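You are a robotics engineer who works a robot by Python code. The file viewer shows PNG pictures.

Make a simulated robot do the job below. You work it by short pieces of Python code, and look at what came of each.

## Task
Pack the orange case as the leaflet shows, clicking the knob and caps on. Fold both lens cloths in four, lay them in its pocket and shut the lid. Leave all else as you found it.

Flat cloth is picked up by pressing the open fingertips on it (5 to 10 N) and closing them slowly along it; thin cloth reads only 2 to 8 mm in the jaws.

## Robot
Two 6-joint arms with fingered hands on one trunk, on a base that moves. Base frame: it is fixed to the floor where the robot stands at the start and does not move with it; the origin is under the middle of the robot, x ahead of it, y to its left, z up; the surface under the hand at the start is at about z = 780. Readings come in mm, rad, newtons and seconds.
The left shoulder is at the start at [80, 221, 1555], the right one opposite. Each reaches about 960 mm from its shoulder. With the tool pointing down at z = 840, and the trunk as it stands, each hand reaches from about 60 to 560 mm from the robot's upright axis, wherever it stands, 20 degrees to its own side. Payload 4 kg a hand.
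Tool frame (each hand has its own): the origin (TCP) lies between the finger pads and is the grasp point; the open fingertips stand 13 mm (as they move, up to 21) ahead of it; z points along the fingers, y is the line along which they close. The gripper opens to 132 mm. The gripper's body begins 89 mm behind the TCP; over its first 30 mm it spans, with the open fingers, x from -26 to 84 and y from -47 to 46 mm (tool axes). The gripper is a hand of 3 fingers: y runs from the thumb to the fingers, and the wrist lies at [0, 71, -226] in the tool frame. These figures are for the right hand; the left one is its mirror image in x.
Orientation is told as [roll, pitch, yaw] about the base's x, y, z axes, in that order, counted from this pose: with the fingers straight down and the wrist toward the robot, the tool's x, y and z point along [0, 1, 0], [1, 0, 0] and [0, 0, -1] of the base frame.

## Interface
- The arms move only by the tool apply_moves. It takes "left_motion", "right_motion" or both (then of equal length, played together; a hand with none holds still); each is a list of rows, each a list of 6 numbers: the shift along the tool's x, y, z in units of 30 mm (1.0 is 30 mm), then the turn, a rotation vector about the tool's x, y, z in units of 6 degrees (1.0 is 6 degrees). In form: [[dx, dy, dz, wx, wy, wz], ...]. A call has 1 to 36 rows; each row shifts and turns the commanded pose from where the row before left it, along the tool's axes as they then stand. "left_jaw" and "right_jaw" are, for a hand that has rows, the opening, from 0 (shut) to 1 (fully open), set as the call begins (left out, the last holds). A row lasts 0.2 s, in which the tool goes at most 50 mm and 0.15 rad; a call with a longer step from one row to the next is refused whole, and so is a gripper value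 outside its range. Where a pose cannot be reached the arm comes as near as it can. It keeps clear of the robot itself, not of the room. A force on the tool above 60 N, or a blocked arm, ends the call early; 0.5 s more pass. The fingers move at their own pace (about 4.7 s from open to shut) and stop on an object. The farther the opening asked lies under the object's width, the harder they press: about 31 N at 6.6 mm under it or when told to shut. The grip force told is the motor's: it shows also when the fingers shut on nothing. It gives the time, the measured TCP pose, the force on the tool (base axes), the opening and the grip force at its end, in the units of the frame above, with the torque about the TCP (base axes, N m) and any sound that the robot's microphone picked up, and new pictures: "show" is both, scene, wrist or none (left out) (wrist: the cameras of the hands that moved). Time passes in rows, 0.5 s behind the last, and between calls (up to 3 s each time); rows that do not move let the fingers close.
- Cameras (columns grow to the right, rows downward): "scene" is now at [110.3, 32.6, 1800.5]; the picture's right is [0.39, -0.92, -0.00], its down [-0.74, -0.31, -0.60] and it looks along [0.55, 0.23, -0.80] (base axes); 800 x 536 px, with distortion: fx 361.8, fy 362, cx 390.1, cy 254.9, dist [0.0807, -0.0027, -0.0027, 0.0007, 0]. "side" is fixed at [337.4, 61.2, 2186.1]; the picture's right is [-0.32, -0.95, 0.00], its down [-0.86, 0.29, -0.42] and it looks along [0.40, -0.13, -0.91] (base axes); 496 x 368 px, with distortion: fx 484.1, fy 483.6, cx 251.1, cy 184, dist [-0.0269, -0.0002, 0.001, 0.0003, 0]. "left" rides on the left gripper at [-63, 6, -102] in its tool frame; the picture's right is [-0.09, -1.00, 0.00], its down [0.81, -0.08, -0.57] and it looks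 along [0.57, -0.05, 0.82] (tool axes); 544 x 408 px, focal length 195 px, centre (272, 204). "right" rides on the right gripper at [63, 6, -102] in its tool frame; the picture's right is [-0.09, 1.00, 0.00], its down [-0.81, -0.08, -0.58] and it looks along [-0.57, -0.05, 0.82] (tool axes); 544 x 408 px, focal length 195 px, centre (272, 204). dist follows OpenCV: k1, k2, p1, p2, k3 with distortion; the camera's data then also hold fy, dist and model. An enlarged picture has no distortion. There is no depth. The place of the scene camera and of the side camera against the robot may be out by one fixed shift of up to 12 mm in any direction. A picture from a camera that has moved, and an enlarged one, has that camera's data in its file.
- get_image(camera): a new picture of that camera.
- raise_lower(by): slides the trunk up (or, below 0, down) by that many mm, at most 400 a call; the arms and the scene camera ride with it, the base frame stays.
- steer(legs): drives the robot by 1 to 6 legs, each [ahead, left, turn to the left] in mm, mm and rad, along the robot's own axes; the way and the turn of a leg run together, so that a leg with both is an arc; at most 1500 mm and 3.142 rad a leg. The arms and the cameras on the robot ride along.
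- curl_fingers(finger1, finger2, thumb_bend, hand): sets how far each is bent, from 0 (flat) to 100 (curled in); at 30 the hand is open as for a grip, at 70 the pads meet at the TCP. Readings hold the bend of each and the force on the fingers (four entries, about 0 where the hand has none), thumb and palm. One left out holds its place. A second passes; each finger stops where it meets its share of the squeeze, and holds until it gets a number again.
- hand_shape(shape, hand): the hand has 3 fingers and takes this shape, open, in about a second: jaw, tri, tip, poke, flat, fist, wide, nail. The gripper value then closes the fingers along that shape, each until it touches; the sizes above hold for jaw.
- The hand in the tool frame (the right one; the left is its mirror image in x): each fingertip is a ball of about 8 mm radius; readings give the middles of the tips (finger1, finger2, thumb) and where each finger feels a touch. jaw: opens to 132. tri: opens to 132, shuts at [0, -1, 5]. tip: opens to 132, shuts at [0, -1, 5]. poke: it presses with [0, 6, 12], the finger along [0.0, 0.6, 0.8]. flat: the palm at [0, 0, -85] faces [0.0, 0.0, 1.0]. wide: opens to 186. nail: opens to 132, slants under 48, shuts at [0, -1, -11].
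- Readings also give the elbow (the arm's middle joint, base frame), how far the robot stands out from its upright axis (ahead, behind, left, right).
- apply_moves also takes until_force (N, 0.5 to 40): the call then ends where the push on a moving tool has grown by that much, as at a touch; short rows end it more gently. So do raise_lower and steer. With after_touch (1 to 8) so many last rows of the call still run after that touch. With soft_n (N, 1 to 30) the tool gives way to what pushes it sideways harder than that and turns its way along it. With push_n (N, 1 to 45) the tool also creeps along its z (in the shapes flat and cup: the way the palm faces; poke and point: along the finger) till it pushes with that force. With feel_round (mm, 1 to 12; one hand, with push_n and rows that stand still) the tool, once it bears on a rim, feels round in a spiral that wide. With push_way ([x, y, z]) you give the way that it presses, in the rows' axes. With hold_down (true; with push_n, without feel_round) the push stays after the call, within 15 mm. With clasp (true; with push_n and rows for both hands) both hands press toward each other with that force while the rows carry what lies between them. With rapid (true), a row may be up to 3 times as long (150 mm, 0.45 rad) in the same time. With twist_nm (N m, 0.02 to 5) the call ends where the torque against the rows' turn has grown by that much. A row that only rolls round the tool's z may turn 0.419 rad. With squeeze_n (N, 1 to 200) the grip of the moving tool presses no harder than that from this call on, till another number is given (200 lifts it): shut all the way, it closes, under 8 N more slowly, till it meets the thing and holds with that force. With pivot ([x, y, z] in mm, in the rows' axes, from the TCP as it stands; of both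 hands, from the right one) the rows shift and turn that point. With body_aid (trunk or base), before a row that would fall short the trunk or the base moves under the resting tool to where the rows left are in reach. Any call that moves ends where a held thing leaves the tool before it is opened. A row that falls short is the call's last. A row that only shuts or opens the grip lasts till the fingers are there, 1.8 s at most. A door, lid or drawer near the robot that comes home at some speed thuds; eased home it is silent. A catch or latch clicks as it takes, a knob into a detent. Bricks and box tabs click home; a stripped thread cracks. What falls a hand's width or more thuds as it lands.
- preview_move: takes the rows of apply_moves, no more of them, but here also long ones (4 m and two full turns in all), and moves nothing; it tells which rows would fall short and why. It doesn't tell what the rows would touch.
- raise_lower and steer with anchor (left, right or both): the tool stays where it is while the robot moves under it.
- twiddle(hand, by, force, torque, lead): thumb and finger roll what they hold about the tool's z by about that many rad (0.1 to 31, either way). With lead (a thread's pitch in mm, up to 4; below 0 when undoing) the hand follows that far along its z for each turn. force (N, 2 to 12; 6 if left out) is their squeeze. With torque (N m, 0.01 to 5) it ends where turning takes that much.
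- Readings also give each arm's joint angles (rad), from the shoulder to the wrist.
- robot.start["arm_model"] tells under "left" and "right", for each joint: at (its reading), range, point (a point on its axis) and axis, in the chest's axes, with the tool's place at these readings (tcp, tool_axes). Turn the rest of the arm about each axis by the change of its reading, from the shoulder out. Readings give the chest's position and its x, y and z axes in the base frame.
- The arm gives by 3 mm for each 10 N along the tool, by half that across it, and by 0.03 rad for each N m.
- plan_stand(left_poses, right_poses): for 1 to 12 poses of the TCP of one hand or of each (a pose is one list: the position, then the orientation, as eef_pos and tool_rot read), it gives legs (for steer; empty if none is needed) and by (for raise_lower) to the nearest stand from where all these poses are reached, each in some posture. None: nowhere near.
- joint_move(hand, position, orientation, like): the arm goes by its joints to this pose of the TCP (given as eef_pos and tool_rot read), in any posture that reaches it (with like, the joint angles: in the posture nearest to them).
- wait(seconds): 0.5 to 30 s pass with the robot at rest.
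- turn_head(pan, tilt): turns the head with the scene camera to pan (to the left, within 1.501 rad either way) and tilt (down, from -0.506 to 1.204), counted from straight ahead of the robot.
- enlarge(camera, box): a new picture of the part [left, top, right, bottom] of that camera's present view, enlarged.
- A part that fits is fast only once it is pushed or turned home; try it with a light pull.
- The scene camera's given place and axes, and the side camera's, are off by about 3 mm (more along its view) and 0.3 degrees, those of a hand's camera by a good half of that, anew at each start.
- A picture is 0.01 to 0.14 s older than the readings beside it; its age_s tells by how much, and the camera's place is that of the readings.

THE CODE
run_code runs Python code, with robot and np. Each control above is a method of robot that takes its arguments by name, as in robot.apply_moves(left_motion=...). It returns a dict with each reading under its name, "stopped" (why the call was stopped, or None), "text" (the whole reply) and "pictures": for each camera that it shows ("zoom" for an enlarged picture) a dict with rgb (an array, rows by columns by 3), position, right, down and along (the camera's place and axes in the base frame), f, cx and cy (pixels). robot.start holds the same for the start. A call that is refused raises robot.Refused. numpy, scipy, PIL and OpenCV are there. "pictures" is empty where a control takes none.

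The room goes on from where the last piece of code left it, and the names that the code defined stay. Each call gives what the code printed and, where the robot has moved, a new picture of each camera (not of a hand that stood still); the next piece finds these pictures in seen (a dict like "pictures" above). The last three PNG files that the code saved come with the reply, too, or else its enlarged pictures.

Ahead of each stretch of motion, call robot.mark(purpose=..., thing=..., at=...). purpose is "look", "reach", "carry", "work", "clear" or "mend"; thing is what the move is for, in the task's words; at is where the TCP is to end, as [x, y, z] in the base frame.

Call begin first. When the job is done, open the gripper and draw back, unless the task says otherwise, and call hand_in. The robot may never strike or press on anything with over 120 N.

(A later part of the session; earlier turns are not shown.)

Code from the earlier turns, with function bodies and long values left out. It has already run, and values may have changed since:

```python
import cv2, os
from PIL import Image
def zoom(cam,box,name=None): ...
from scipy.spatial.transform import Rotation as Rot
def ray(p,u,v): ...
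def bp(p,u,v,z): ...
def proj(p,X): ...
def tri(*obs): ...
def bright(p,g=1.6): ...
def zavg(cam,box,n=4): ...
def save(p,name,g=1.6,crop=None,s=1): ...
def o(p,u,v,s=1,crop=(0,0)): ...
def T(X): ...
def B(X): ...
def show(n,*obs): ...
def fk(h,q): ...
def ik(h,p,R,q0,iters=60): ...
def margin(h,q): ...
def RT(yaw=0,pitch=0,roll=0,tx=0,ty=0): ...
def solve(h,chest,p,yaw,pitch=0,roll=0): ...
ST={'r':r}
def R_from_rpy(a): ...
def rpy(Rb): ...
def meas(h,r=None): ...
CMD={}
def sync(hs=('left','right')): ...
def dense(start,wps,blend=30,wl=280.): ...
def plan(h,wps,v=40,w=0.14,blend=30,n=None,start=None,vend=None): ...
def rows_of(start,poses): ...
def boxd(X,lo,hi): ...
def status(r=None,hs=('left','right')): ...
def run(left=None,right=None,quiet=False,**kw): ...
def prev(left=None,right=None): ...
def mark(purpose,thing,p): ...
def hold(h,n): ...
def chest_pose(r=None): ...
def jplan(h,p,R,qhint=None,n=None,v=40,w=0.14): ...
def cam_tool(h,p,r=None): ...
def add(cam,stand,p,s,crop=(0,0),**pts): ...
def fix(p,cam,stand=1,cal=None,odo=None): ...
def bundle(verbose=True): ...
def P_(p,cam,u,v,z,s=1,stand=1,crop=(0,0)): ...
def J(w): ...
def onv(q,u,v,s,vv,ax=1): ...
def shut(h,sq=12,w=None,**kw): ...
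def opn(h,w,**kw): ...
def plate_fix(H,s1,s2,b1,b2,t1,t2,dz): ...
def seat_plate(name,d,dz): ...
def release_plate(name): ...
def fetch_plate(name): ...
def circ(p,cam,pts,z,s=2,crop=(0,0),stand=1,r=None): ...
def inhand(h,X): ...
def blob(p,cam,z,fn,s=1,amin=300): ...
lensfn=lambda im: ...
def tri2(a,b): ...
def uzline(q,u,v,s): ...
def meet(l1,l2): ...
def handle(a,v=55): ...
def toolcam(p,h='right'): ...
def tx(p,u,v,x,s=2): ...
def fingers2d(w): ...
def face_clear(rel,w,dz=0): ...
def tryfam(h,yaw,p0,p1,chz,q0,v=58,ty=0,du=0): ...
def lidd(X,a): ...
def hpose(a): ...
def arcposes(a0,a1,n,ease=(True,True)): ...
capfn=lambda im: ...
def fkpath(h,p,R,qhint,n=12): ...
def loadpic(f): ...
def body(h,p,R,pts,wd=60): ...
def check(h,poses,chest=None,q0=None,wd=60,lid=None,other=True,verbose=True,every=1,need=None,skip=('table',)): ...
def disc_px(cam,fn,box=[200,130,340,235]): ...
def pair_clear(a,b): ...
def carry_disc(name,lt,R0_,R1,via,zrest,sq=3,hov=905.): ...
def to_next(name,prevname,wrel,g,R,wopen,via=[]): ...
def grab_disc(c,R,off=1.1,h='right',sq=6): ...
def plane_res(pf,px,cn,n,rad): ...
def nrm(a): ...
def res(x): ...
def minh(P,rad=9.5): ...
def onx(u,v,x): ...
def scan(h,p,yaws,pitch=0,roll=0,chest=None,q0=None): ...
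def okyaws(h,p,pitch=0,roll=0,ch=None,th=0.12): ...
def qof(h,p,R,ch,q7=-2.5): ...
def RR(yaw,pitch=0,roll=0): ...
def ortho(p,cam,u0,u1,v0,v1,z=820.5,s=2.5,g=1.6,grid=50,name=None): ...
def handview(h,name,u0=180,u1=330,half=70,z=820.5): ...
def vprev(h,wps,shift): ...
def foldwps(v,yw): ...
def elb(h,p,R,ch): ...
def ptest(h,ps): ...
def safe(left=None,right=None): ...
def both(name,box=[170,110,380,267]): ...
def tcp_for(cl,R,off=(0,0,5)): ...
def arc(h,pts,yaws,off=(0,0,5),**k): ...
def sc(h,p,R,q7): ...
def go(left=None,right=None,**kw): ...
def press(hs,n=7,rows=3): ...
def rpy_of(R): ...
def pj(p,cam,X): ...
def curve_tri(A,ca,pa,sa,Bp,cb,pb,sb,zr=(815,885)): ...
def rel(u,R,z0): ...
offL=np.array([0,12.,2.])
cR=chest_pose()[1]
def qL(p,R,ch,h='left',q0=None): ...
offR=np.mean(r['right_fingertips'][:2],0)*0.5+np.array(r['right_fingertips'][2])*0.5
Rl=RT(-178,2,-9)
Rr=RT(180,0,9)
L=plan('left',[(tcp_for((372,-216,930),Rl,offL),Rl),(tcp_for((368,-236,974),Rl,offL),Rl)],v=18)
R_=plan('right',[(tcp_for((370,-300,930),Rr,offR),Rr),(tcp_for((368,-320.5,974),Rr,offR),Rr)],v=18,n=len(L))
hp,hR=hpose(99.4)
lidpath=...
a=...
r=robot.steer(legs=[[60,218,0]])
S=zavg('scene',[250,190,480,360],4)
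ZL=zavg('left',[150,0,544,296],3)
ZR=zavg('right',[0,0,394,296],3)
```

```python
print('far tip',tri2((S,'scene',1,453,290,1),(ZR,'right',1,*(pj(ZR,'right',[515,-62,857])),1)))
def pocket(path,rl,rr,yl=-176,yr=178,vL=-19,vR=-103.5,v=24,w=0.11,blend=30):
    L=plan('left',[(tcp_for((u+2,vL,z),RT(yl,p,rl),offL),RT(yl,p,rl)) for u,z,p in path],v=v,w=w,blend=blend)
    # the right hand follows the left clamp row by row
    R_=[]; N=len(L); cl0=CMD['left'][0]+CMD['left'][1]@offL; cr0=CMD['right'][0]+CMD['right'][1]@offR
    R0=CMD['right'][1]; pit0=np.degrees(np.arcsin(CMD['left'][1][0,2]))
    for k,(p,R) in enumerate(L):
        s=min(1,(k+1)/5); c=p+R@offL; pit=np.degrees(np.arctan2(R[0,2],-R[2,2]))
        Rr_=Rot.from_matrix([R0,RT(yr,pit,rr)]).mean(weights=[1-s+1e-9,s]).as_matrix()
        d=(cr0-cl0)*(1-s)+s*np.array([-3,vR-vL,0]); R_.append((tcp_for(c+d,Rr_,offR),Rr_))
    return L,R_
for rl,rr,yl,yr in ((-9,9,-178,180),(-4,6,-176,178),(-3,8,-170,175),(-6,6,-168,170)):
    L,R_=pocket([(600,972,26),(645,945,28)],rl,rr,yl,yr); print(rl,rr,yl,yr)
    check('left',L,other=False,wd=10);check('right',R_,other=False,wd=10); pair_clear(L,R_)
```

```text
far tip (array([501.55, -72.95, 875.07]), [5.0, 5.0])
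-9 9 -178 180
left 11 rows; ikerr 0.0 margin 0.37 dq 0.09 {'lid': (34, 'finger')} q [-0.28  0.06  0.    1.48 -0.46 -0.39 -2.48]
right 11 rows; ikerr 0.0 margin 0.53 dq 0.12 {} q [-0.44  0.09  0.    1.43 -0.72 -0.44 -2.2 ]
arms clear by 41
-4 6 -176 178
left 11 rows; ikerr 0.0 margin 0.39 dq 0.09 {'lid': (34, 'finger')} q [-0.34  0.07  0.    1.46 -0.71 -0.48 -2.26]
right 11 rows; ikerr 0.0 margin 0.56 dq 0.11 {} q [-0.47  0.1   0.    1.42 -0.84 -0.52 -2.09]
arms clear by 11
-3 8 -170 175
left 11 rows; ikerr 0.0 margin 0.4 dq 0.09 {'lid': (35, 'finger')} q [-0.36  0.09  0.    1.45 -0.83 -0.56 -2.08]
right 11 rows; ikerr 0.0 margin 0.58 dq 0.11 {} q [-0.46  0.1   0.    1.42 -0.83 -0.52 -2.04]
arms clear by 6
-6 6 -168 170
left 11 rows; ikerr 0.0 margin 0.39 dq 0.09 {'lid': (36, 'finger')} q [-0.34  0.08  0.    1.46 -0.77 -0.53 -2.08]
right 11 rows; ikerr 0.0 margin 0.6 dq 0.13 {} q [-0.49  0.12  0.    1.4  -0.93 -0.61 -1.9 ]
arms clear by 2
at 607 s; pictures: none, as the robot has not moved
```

```python
L,R_=pocket([(520,980,12),(600,974,24),(640,950,28)],-8,9,-178,180)
check('left',L,other=False,wd=10,need=8);check('right',R_,other=False,wd=10,need=8); assert pair_clear(L,R_)>15
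mark('carry','white lens cloth',(645,-60,950))
r=go(L,R_)
a=[bright(zavg(h,[100,20,444,278],2),1.6) for h in ('left','right')]; Image.fromarray(cv2.resize(np.hstack(a),None,fx=1.6,fy=1.6,interpolation=cv2.INTER_CUBIC)).save('c.png')
ZL=zavg('left',[100,0,500,300],3); ortho(ZL,'left',560,740,-170,60,z=845,s=3,g=1.5,grid=20,name='a.png')
ZR=zavg('right',[40,0,440,300],3); ortho(ZR,'right',560,740,-170,60,z=845,s=3,g=1.5,grid=20,name='b.png')
```

```text
left 11 rows; ikerr 0.0 margin 0.36 dq 0.09 {'lid': (36, 'finger')} q [-0.3   0.05  0.    1.51 -0.49 -0.42 -2.46]
right 11 rows; ikerr 0.0 margin 0.51 dq 0.1 {} q [-0.44  0.07  0.    1.46 -0.71 -0.46 -2.22]
arms clear by 41
left at [650.98 -20.76 958.  ] cmd-err [-0.7  -2.46  0.67] [-0.16  0.08 -0.34] F [ 2.39 -0.73 -1.3 ] w 5.6 g 18.4
right at [ 637.91 -105.42  954.2 ] cmd-err [-0.48 -1.11  0.54] [0.25 0.21 0.22] F [-0.63 -0.02  1.9 ] w 0.8 g 18.1
t 609.2 chest z 1537.5 stopped: None ["left joints allow a turn about the tool's z of: [0.0, -5.76]", "right joints allow a turn about the tool's z of: [5.76, -0.175]"]
at 610 s; pictures: scene, right, left, side, c.png, a.png, b.png
```

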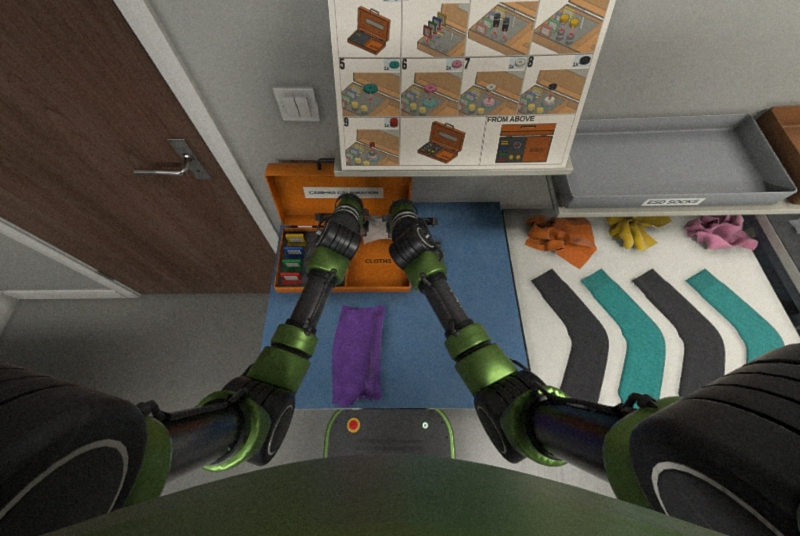

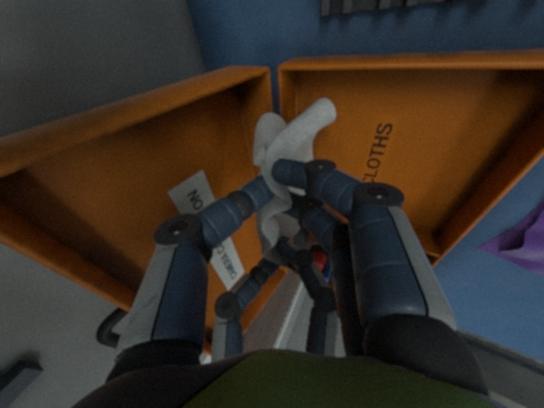

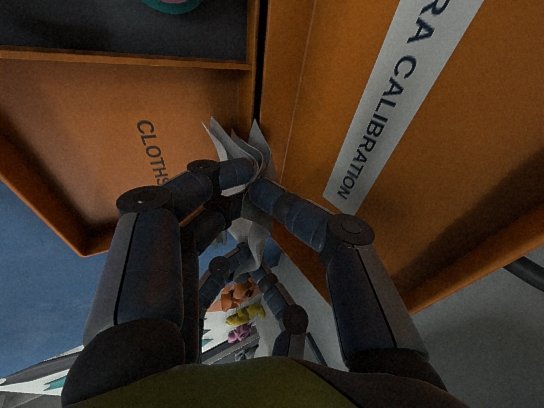

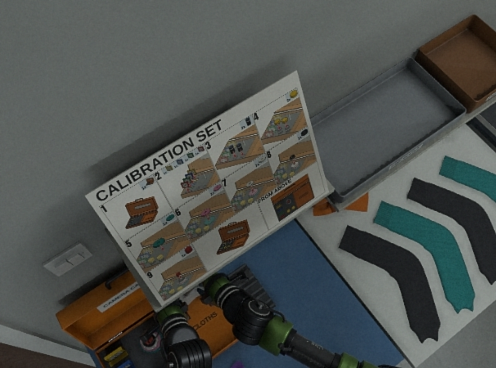

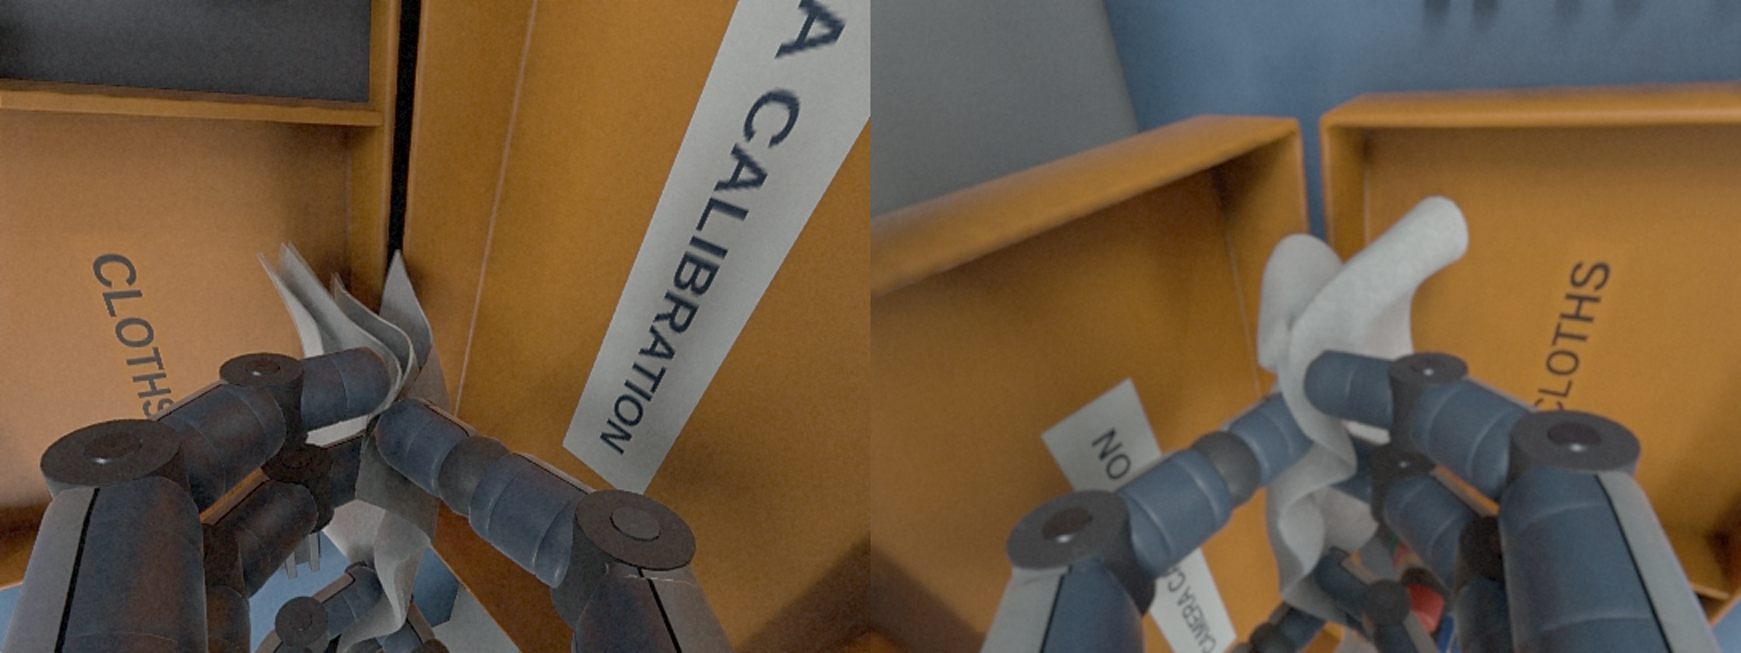

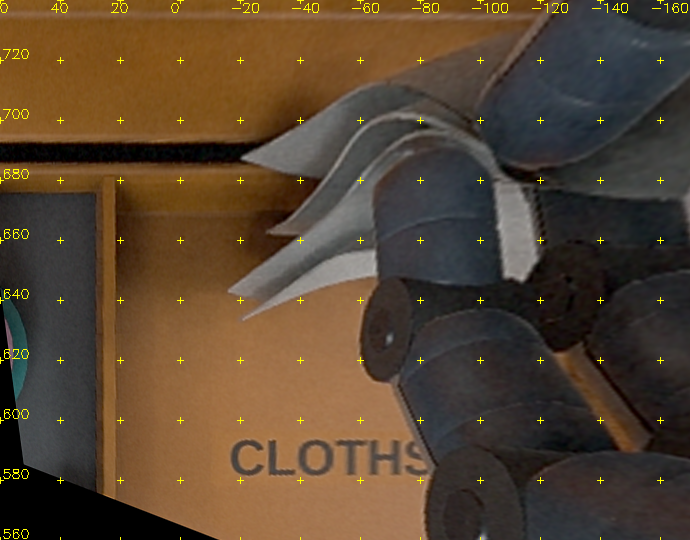

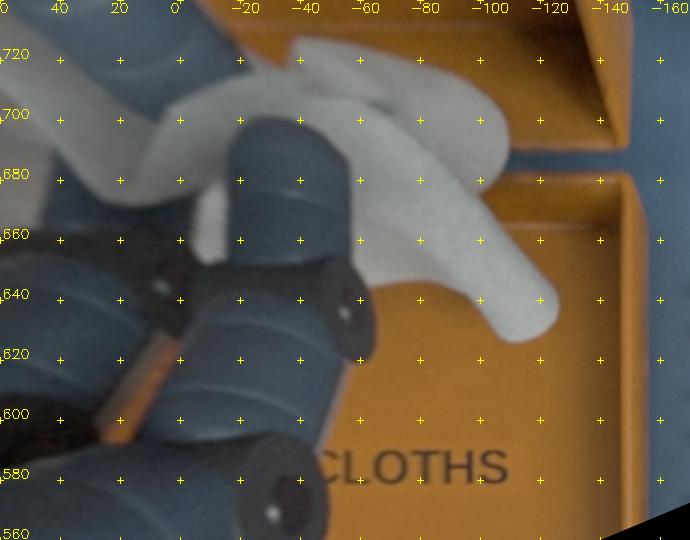

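```python
sync()
L,R_=pocket([(655,935,28),(622,914,26),(572,864,16),(550,843,10)],-8,9,-178,180,vL=-11,vR=-95.5,v=13,blend=12)
check('left',L,other=False,wd=10,need=4);check('right',R_,other=False,wd=10,need=4); assert pair_clear(L,R_)>15
mark('carry','white lens cloth',(556,-54,846))
r=go(L,R_,until_force=12)
a=[bright(zavg(h,[40,60,504,408],2),1.6) for h in ('left','right')]; Image.fromarray(cv2.resize(np.hstack(a),None,fx=1.6,fy=1.6,interpolation=cv2.INTER_CUBIC)).save('c.png')
S=zavg('scene',[330,205,430,300],4); save(S,'a.png',1.4,s=1.3)
D=zavg('side',[140,270,270,368],4); save(D,'b.png',1.4,s=1.5)
```

```text
left 15 rows; ikerr 0.0 margin 0.43 dq 0.05 {'table': (8, 'tip'), 'front': (18, 'finger'), 'div': (15, 'finger'), 'parts': (31, 'cam'), 'lid': (34, 'finger')} q [-0.3   0.    0.    1.36 -0.3  -0.51 -2.57]
right 15 rows; ikerr 0.0 margin 0.74 dq 0.06 {'table': (7, 'tip'), 'front': (11, 'finger'), 'rwall': (25, 'finger')} q [-0.5   0.05  0.    1.3  -0.52 -0.56 -2.26]
arms clear by 40
left at [564.34 -10.11 847.1 ] cmd-err [0.86 0.19 0.12] [ 0.05 -0.37  0.09] F [ 1.52 -1.19 -0.3 ] w 5.6 g 18.0
right at [550.33 -96.47 846.7 ] cmd-err [ 0.78 -0.16  0.03] [-0.   -0.6  -0.02] F [0.24 0.45 3.7 ] w 0.8 g 17.5
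t 617.0 chest z 1537.5 stopped: None ["left joints allow a turn about the tool's z of: [0.175, -5.934]", "right joints allow a turn about the tool's z of: [5.76, -0.175]"]
at 617 s; pictures: scene, right, left, side, c.png, a.png, b.png
```

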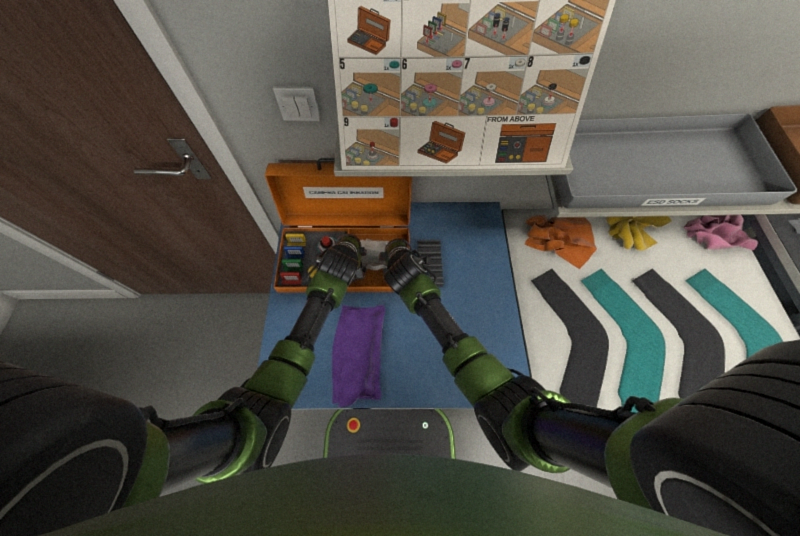

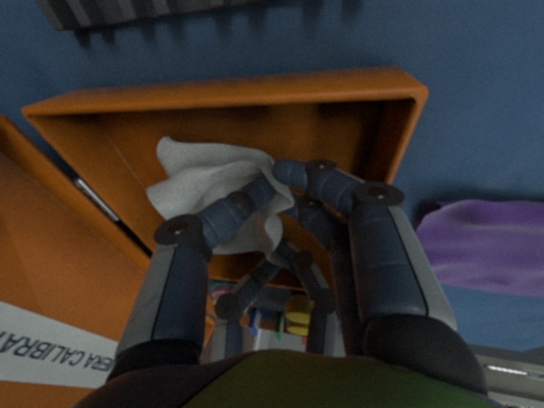

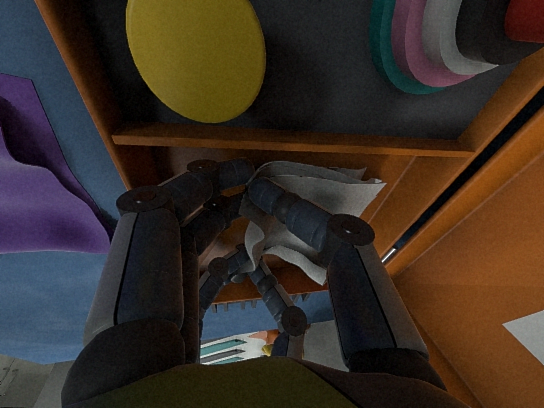

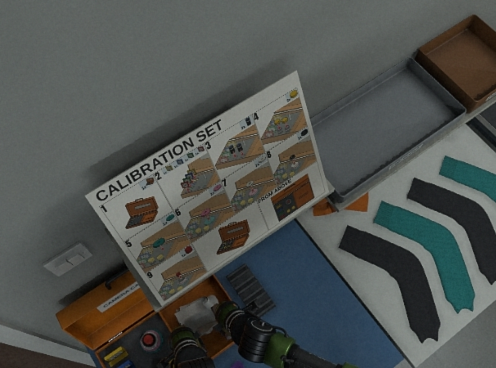

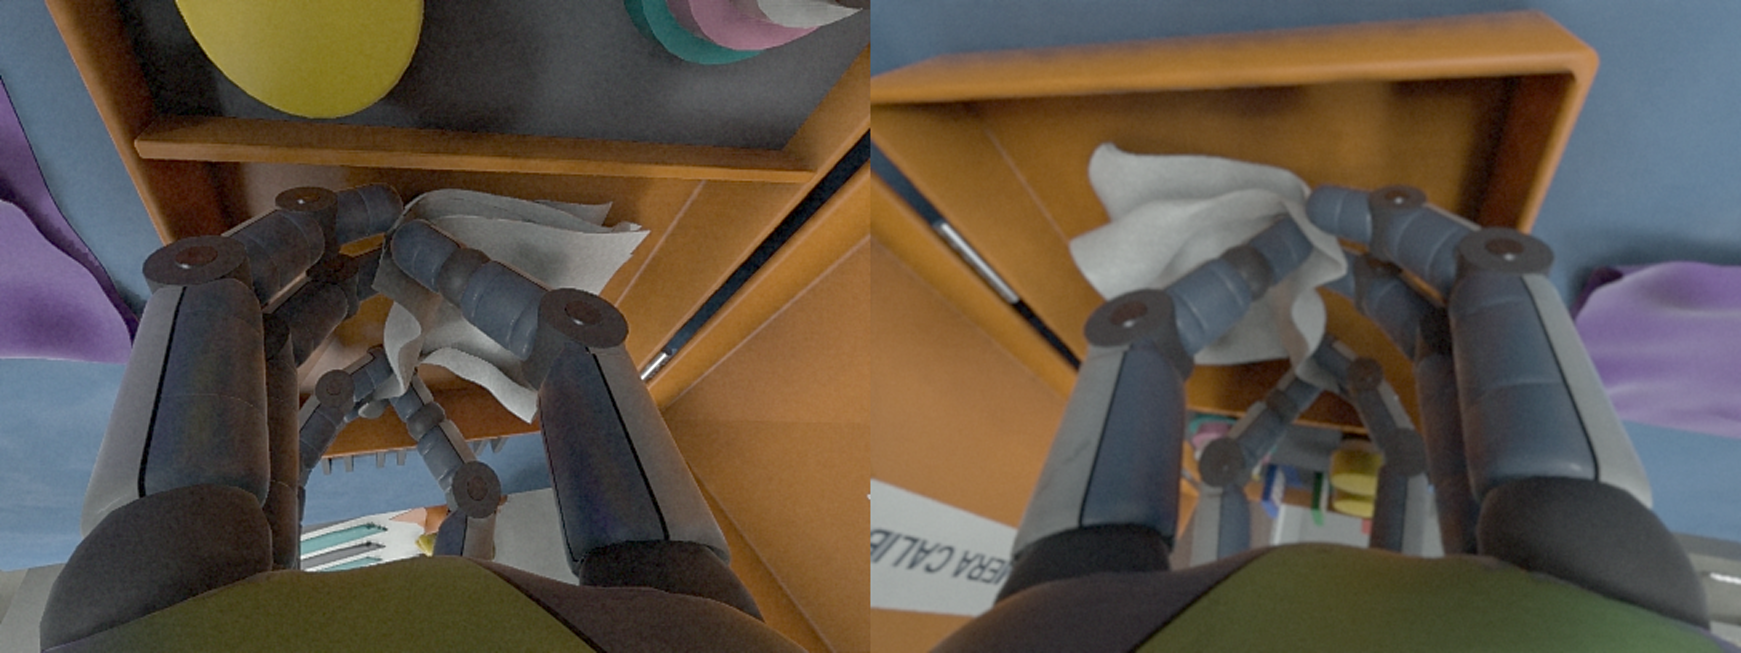

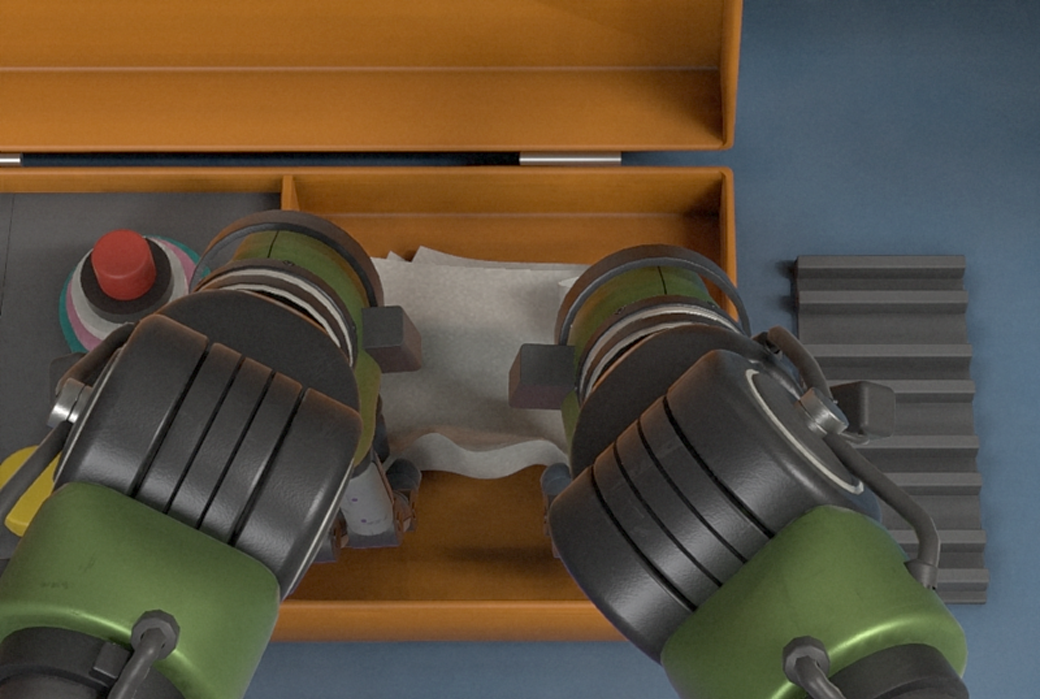

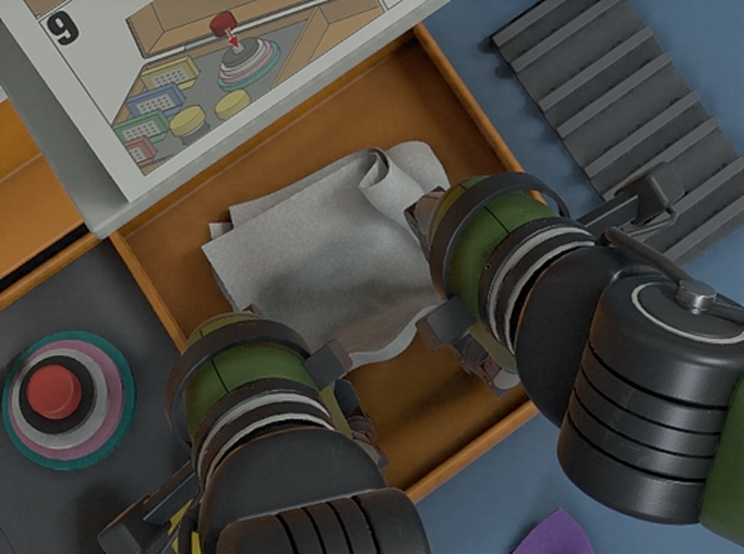

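```python
pl,Rl0=CMD['left']; pr,Rr0=CMD['right']
Rl=RT(-178,2,-8); Rr=RT(180,2,9)
def relz(p,R0,R1,dv):
    a=[(p+[-1.0*k,0,0.5*k],Rot.from_matrix([R0,R1]).mean(weights=[1-k/4+1e-9,k/4]).as_matrix()) for k in range(1,5)]
    return a+plan('left',[(p+[-16,0,12],R1),(p+[-22,dv,62],R1)],v=14,blend=8,start=a[-1],n=7)
L=relz(pl,Rl0,Rl,6); R_=relz(pr,Rr0,Rr,-8)
check('left',L,other=False,wd=22,need=4);check('right',R_,other=False,wd=22,need=4); assert pair_clear(L,R_)>15
mark('clear','white lens cloth',L[-1][0])
safe(L,R_); r=run(L,R_,left_jaw=J(21),right_jaw=J(21))
a=[bright(zavg(h,[40,60,504,408],2),1.6) for h in ('left','right')]; Image.fromarray(cv2.resize(np.hstack(a),None,fx=1.6,fy=1.6,interpolation=cv2.INTER_CUBIC)).save('c.png')
D=zavg('side',[140,270,270,368],4); save(D,'b.png',1.4,s=1.5)
```

```text
left 11 rows; ikerr 0.0 margin 0.27 dq 0.06 {'table': (8, 'tip'), 'front': (14, 'finger'), 'div': (15, 'finger'), 'parts': (32, 'cam')} q [-0.27 -0.02  0.    1.61 -0.13 -0.86 -2.73]
right 11 rows; ikerr 0.0 margin 0.48 dq 0.08 {'table': (7, 'tip'), 'front': (4, 'finger'), 'rwall': (26, 'finger')} q [-0.47  0.02  0.    1.56 -0.26 -0.87 -2.52]
arms clear by 41
left at [542.    -4.16 908.5 ] cmd-err [ 0.53  0.15 -0.48] [ 0.16 -0.05  0.12] F [ 0.71 -0.42 -1.1 ] w 22.4 g 0.1
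right at [ 528.09 -104.97  907.9 ] cmd-err [ 0.55 -0.66 -0.77] [-0.   -0.12 -0.08] F [ 0.31  0.32 -0.5 ] w 23.2 g 0.1
t 619.8 chest z 1537.5 stopped: None ["left joints allow a turn about the tool's z of: [0.175, -2.094]", "right joints allow a turn about the tool's z of: [2.094, -0.175]"]
at 620 s; pictures: scene, right, left, side, c.png, b.png
```

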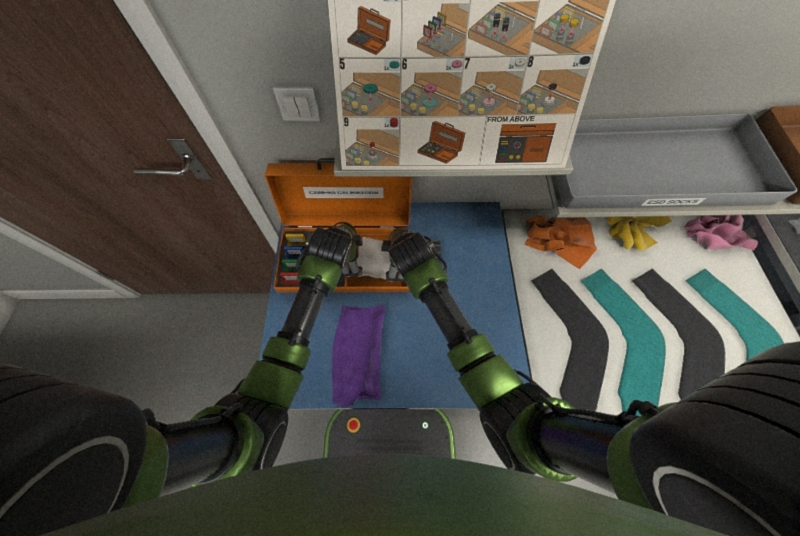

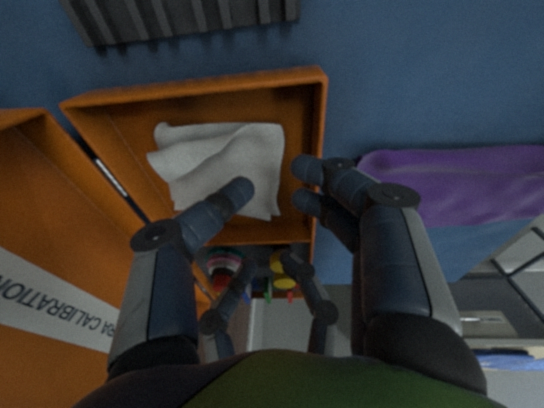

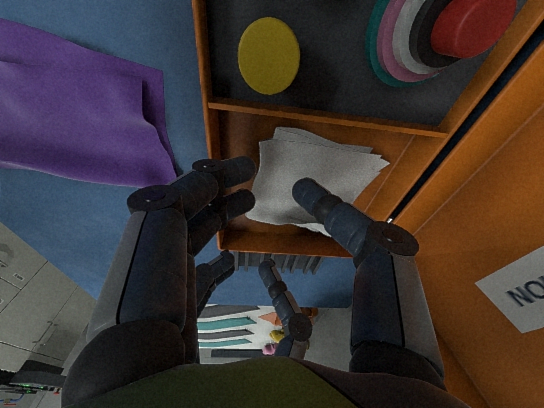

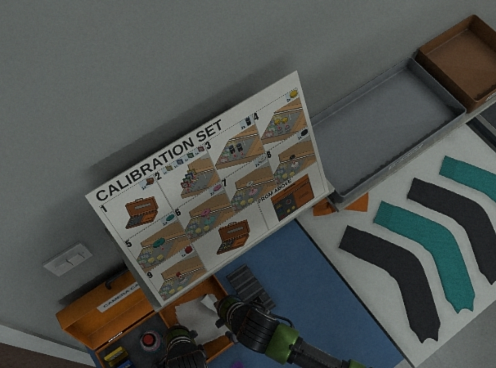

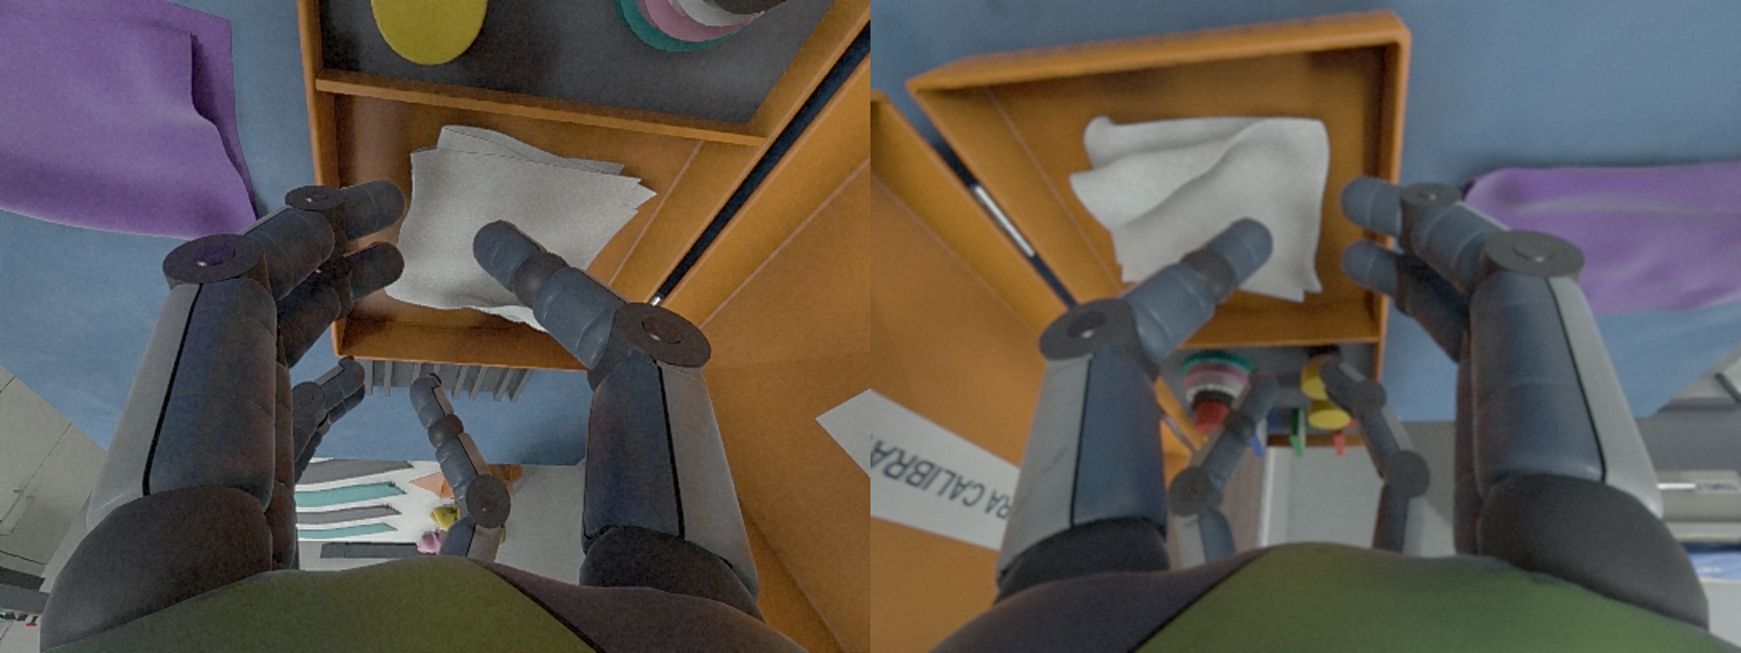

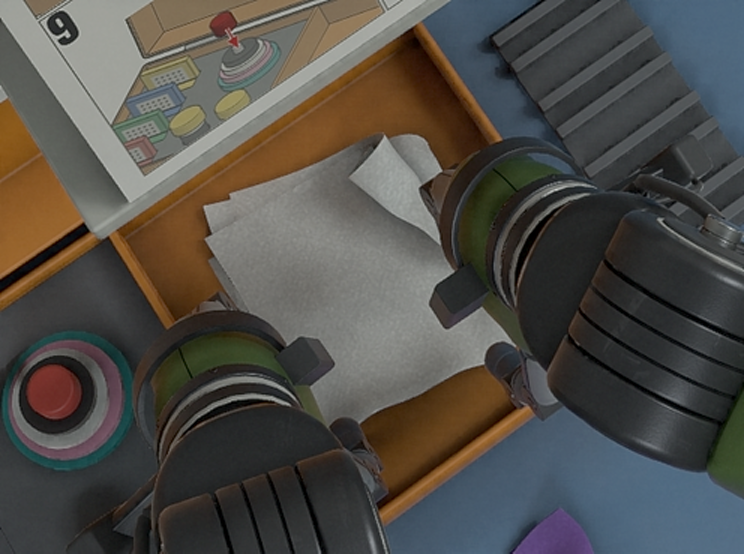

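```python
ZR=zavg('right',[135,105,295,225],4); Image.fromarray(cv2.resize(bright(ZR,1.6),None,fx=2,fy=2,interpolation=cv2.INTER_CUBIC)).save('a.png')
D=zavg('side',[170,285,230,345],5); print(D['rgb'].shape); save(D,'b.png',1.4,s=2.5)
ortho(D,'side',500,680,-150,30,z=830,s=4,g=1.4,grid=20,name='c.png')
```

```text
(369, 496, 3)
at 620 s; pictures: a.png, b.png, c.png
```

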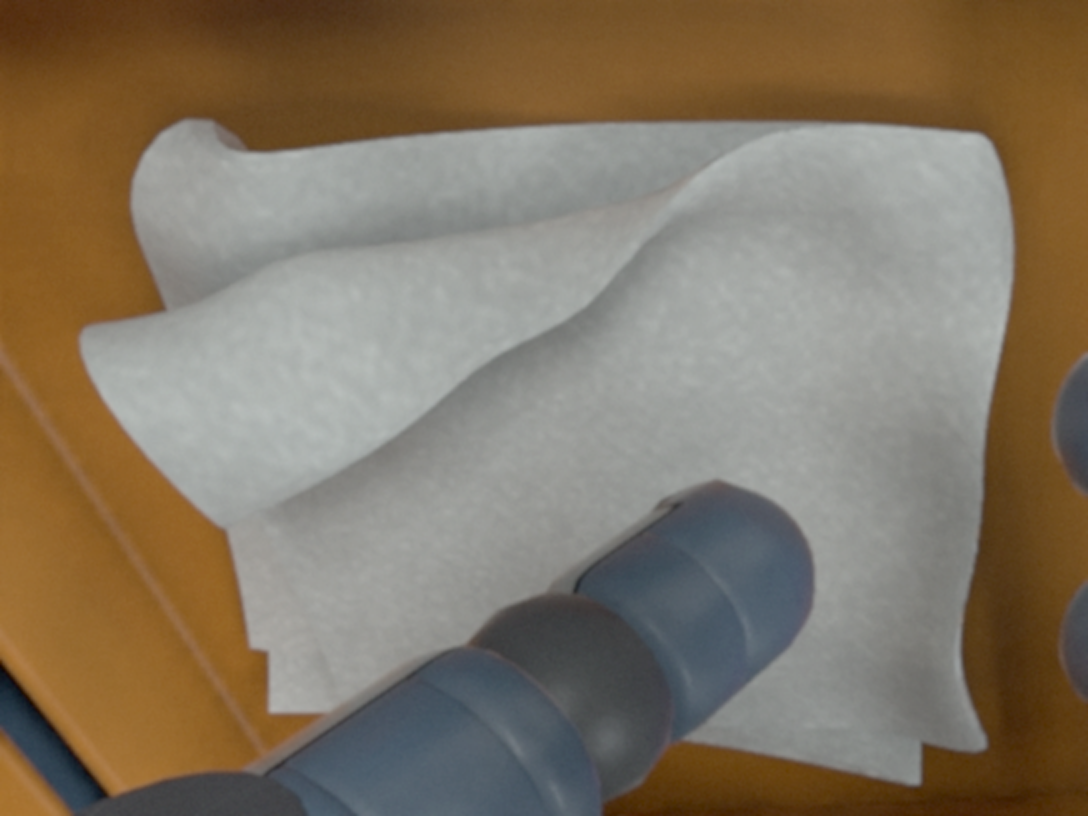

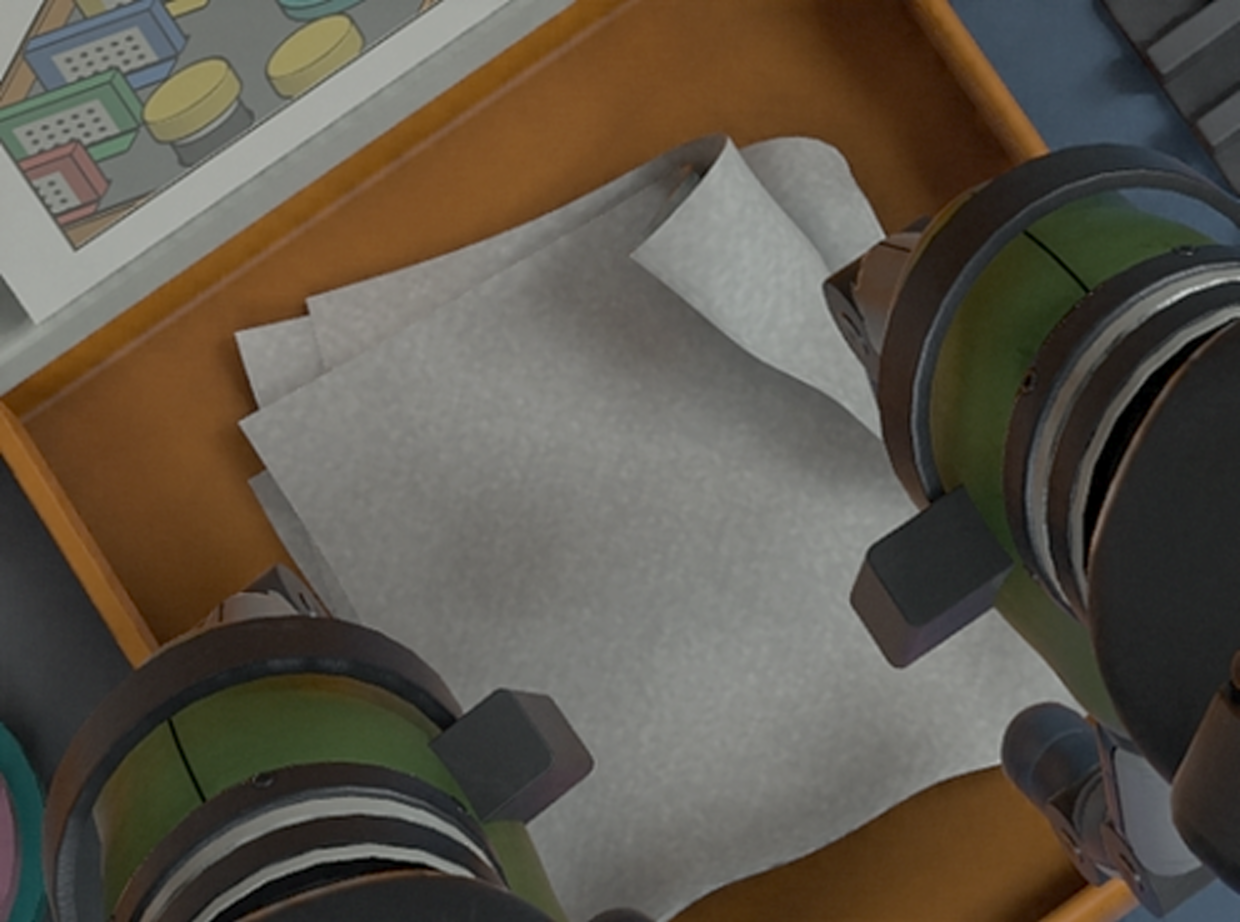

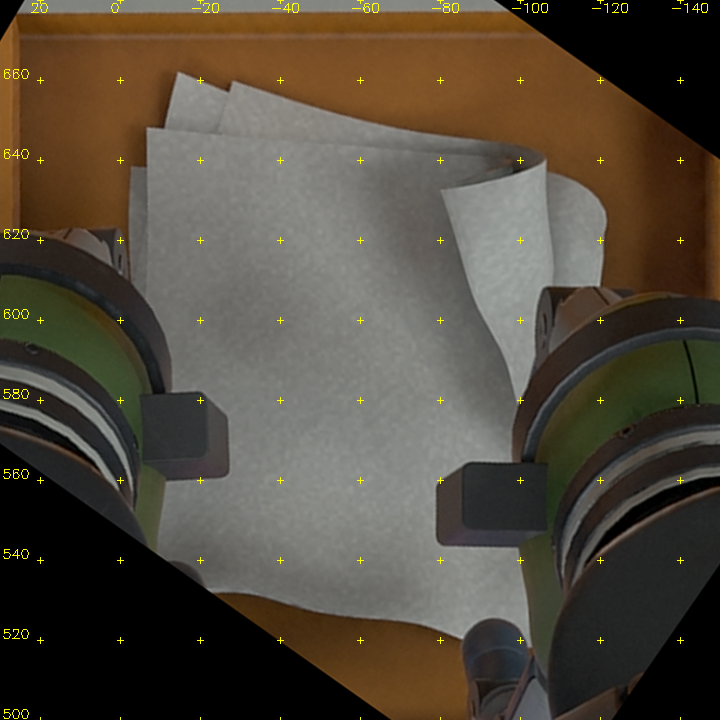

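```python
print(tri2((D,'side',1,632,256,2.5),(ZR,'right',1,225,525,2)),tri2((D,'side',1,725,136,2.5),(ZR,'right',1,82,335,2)),tri2((D,'side',1,239,422,2.5),(ZR,'right',1,250,645,2)))
th=np.array(ST['r']['right_fingertips'][2]); print(th)
Rr=RT(180,-6,4)
A_=plan('right',[(tcp_for((618,-58,890),Rr,th),Rr),(tcp_for((620,-58,846),Rr,th),Rr)],v=24,blend=20)
L=plan('left',[(np.array([470,30,915.]),RT(-180,0,-6)),(np.array([345,40,895.]),RT(-181,0,-3))],v=34,n=len(A_))
check('left',L,other=False,wd=50,need=4);check('right',A_,other=False,wd=22,need=4); pair_clear(L,A_)
F_=plan('right',[(tcp_for((620,-100,848),Rr,th),Rr),(tcp_for((620,-118,853),Rr,th),Rr),(tcp_for((618,-120,895),Rr,th),Rr)],v=12,blend=8,start=A_[-1])
check('right',F_,other=False,wd=22)
```

```text
(array([627.1 , -80.13, 856.74]), [0.8, 0.8]) (array([ 636.92, -105.68,  849.46]), [0.8, 0.8]) (array([662.4 , -12.75, 809.8 ]), [11.5, 11.5])
[  0.1 -19.5   4.5]
left 8 rows; ikerr 0.0 margin 0.18 dq 0.08 {'front': (35, 'tip'), 'div': (37, 'tip'), 'parts': (23, 'tip')} q [-0.4  -0.52  0.    1.98 -0.29 -0.82 -2.61]
right 7 rows; ikerr 0.0 margin 0.48 dq 0.15 {'table': (16, 'tip'), 'shelf': (28, 'wrist'), 'front': (39, 'tip'), 'back': (25, 'finger'), 'lid': (29, 'finger')} q [-0.49  0.43  0.    0.86 -0.32 -0.76 -2.45]
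arms clear by 54
right 11 rows; ikerr 0.0 margin 0.34 dq 0.7 {'table': (16, 'tip'), 'shelf': (21, 'wrist'), 'back': (26, 'finger'), 'rwall': (7, 'tip'), 'lid': (29, 'finger')} q [-0.38  0.29  0.    1.23 -0.2  -0.95 -2.66]
at 620 s; pictures: none, as the robot has not moved
```

```python
Rr=RT(180,-3,4)
A_=plan('right',[(tcp_for((616,-56,895),Rr,th),Rr),(tcp_for((620,-58,851),Rr,th),Rr),(tcp_for((620,-98,850),Rr,th),Rr)],v=20,blend=14)
A_+=[(tcp_for((620,-108,848),Rr,th),Rr),(tcp_for((620,-116,846),Rr,th),Rr),(tcp_for((620,-119,845),Rr,th),Rr)]
L=plan('left',[(np.array([470,30,915.]),RT(-180,0,-6)),(np.array([345,45,895.]),RT(-181,0,-3))],v=34,n=len(A_))
check('left',L,other=False,wd=50,need=4);check('right',A_,other=False,wd=22,need=4); assert pair_clear(L,A_)>15
mark('work','white lens cloth',A_[-1][0])
r=go(L,A_,left_jaw=J(50))
D=zavg('side',[170,285,230,345],5); ortho(D,'side',500,680,-150,30,z=830,s=4,g=1.4,grid=20,name='c.png')
ZR=zavg('right',[120,90,420,315],3); Image.fromarray(cv2.resize(bright(ZR,1.6),None,fx=2,fy=2,interpolation=cv2.INTER_CUBIC)).save('a.png')
```

```text
left 13 rows; ikerr 0.0 margin 0.18 dq 0.05 {'front': (35, 'tip'), 'div': (37, 'tip'), 'parts': (23, 'tip')} q [-0.38 -0.52  0.    1.99 -0.27 -0.81 -2.64]
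right 13 rows; ikerr 0.0 margin 0.42 dq 0.12 {'table': (15, 'tip'), 'shelf': (33, 'wrist'), 'front': (38, 'tip'), 'back': (26, 'finger'), 'rwall': (5, 'tip'), 'rack': (37, 'tip'), 'lid': (31, 'finger')} q [-0.39  0.3   0.    1.05 -0.27 -0.74 -2.58]
arms clear by 48
left at [345.68  44.52 895.1 ] cmd-err [ 0.68 -0.48  0.1 ] [ 0.07 -0.24  0.4 ] F [ 0.15 -0.88 -0.3 ] w 49.6 g 0.0
right at [ 601.31 -119.59  850.6 ] cmd-err [ 0.54 -0.38  0.09] [-0.22 -0.31 -0.07] F [0.37 0.2  0.6 ] w 23.2 g 0.0
t 622.9 chest z 1537.5 stopped: None ["left joints allow a turn about the tool's z of: [0.175, -1.745]", "right joints allow a turn about the tool's z of: [1.396, -0.175]"]
at 623 s; pictures: scene, right, left, side, c.png, a.png
```

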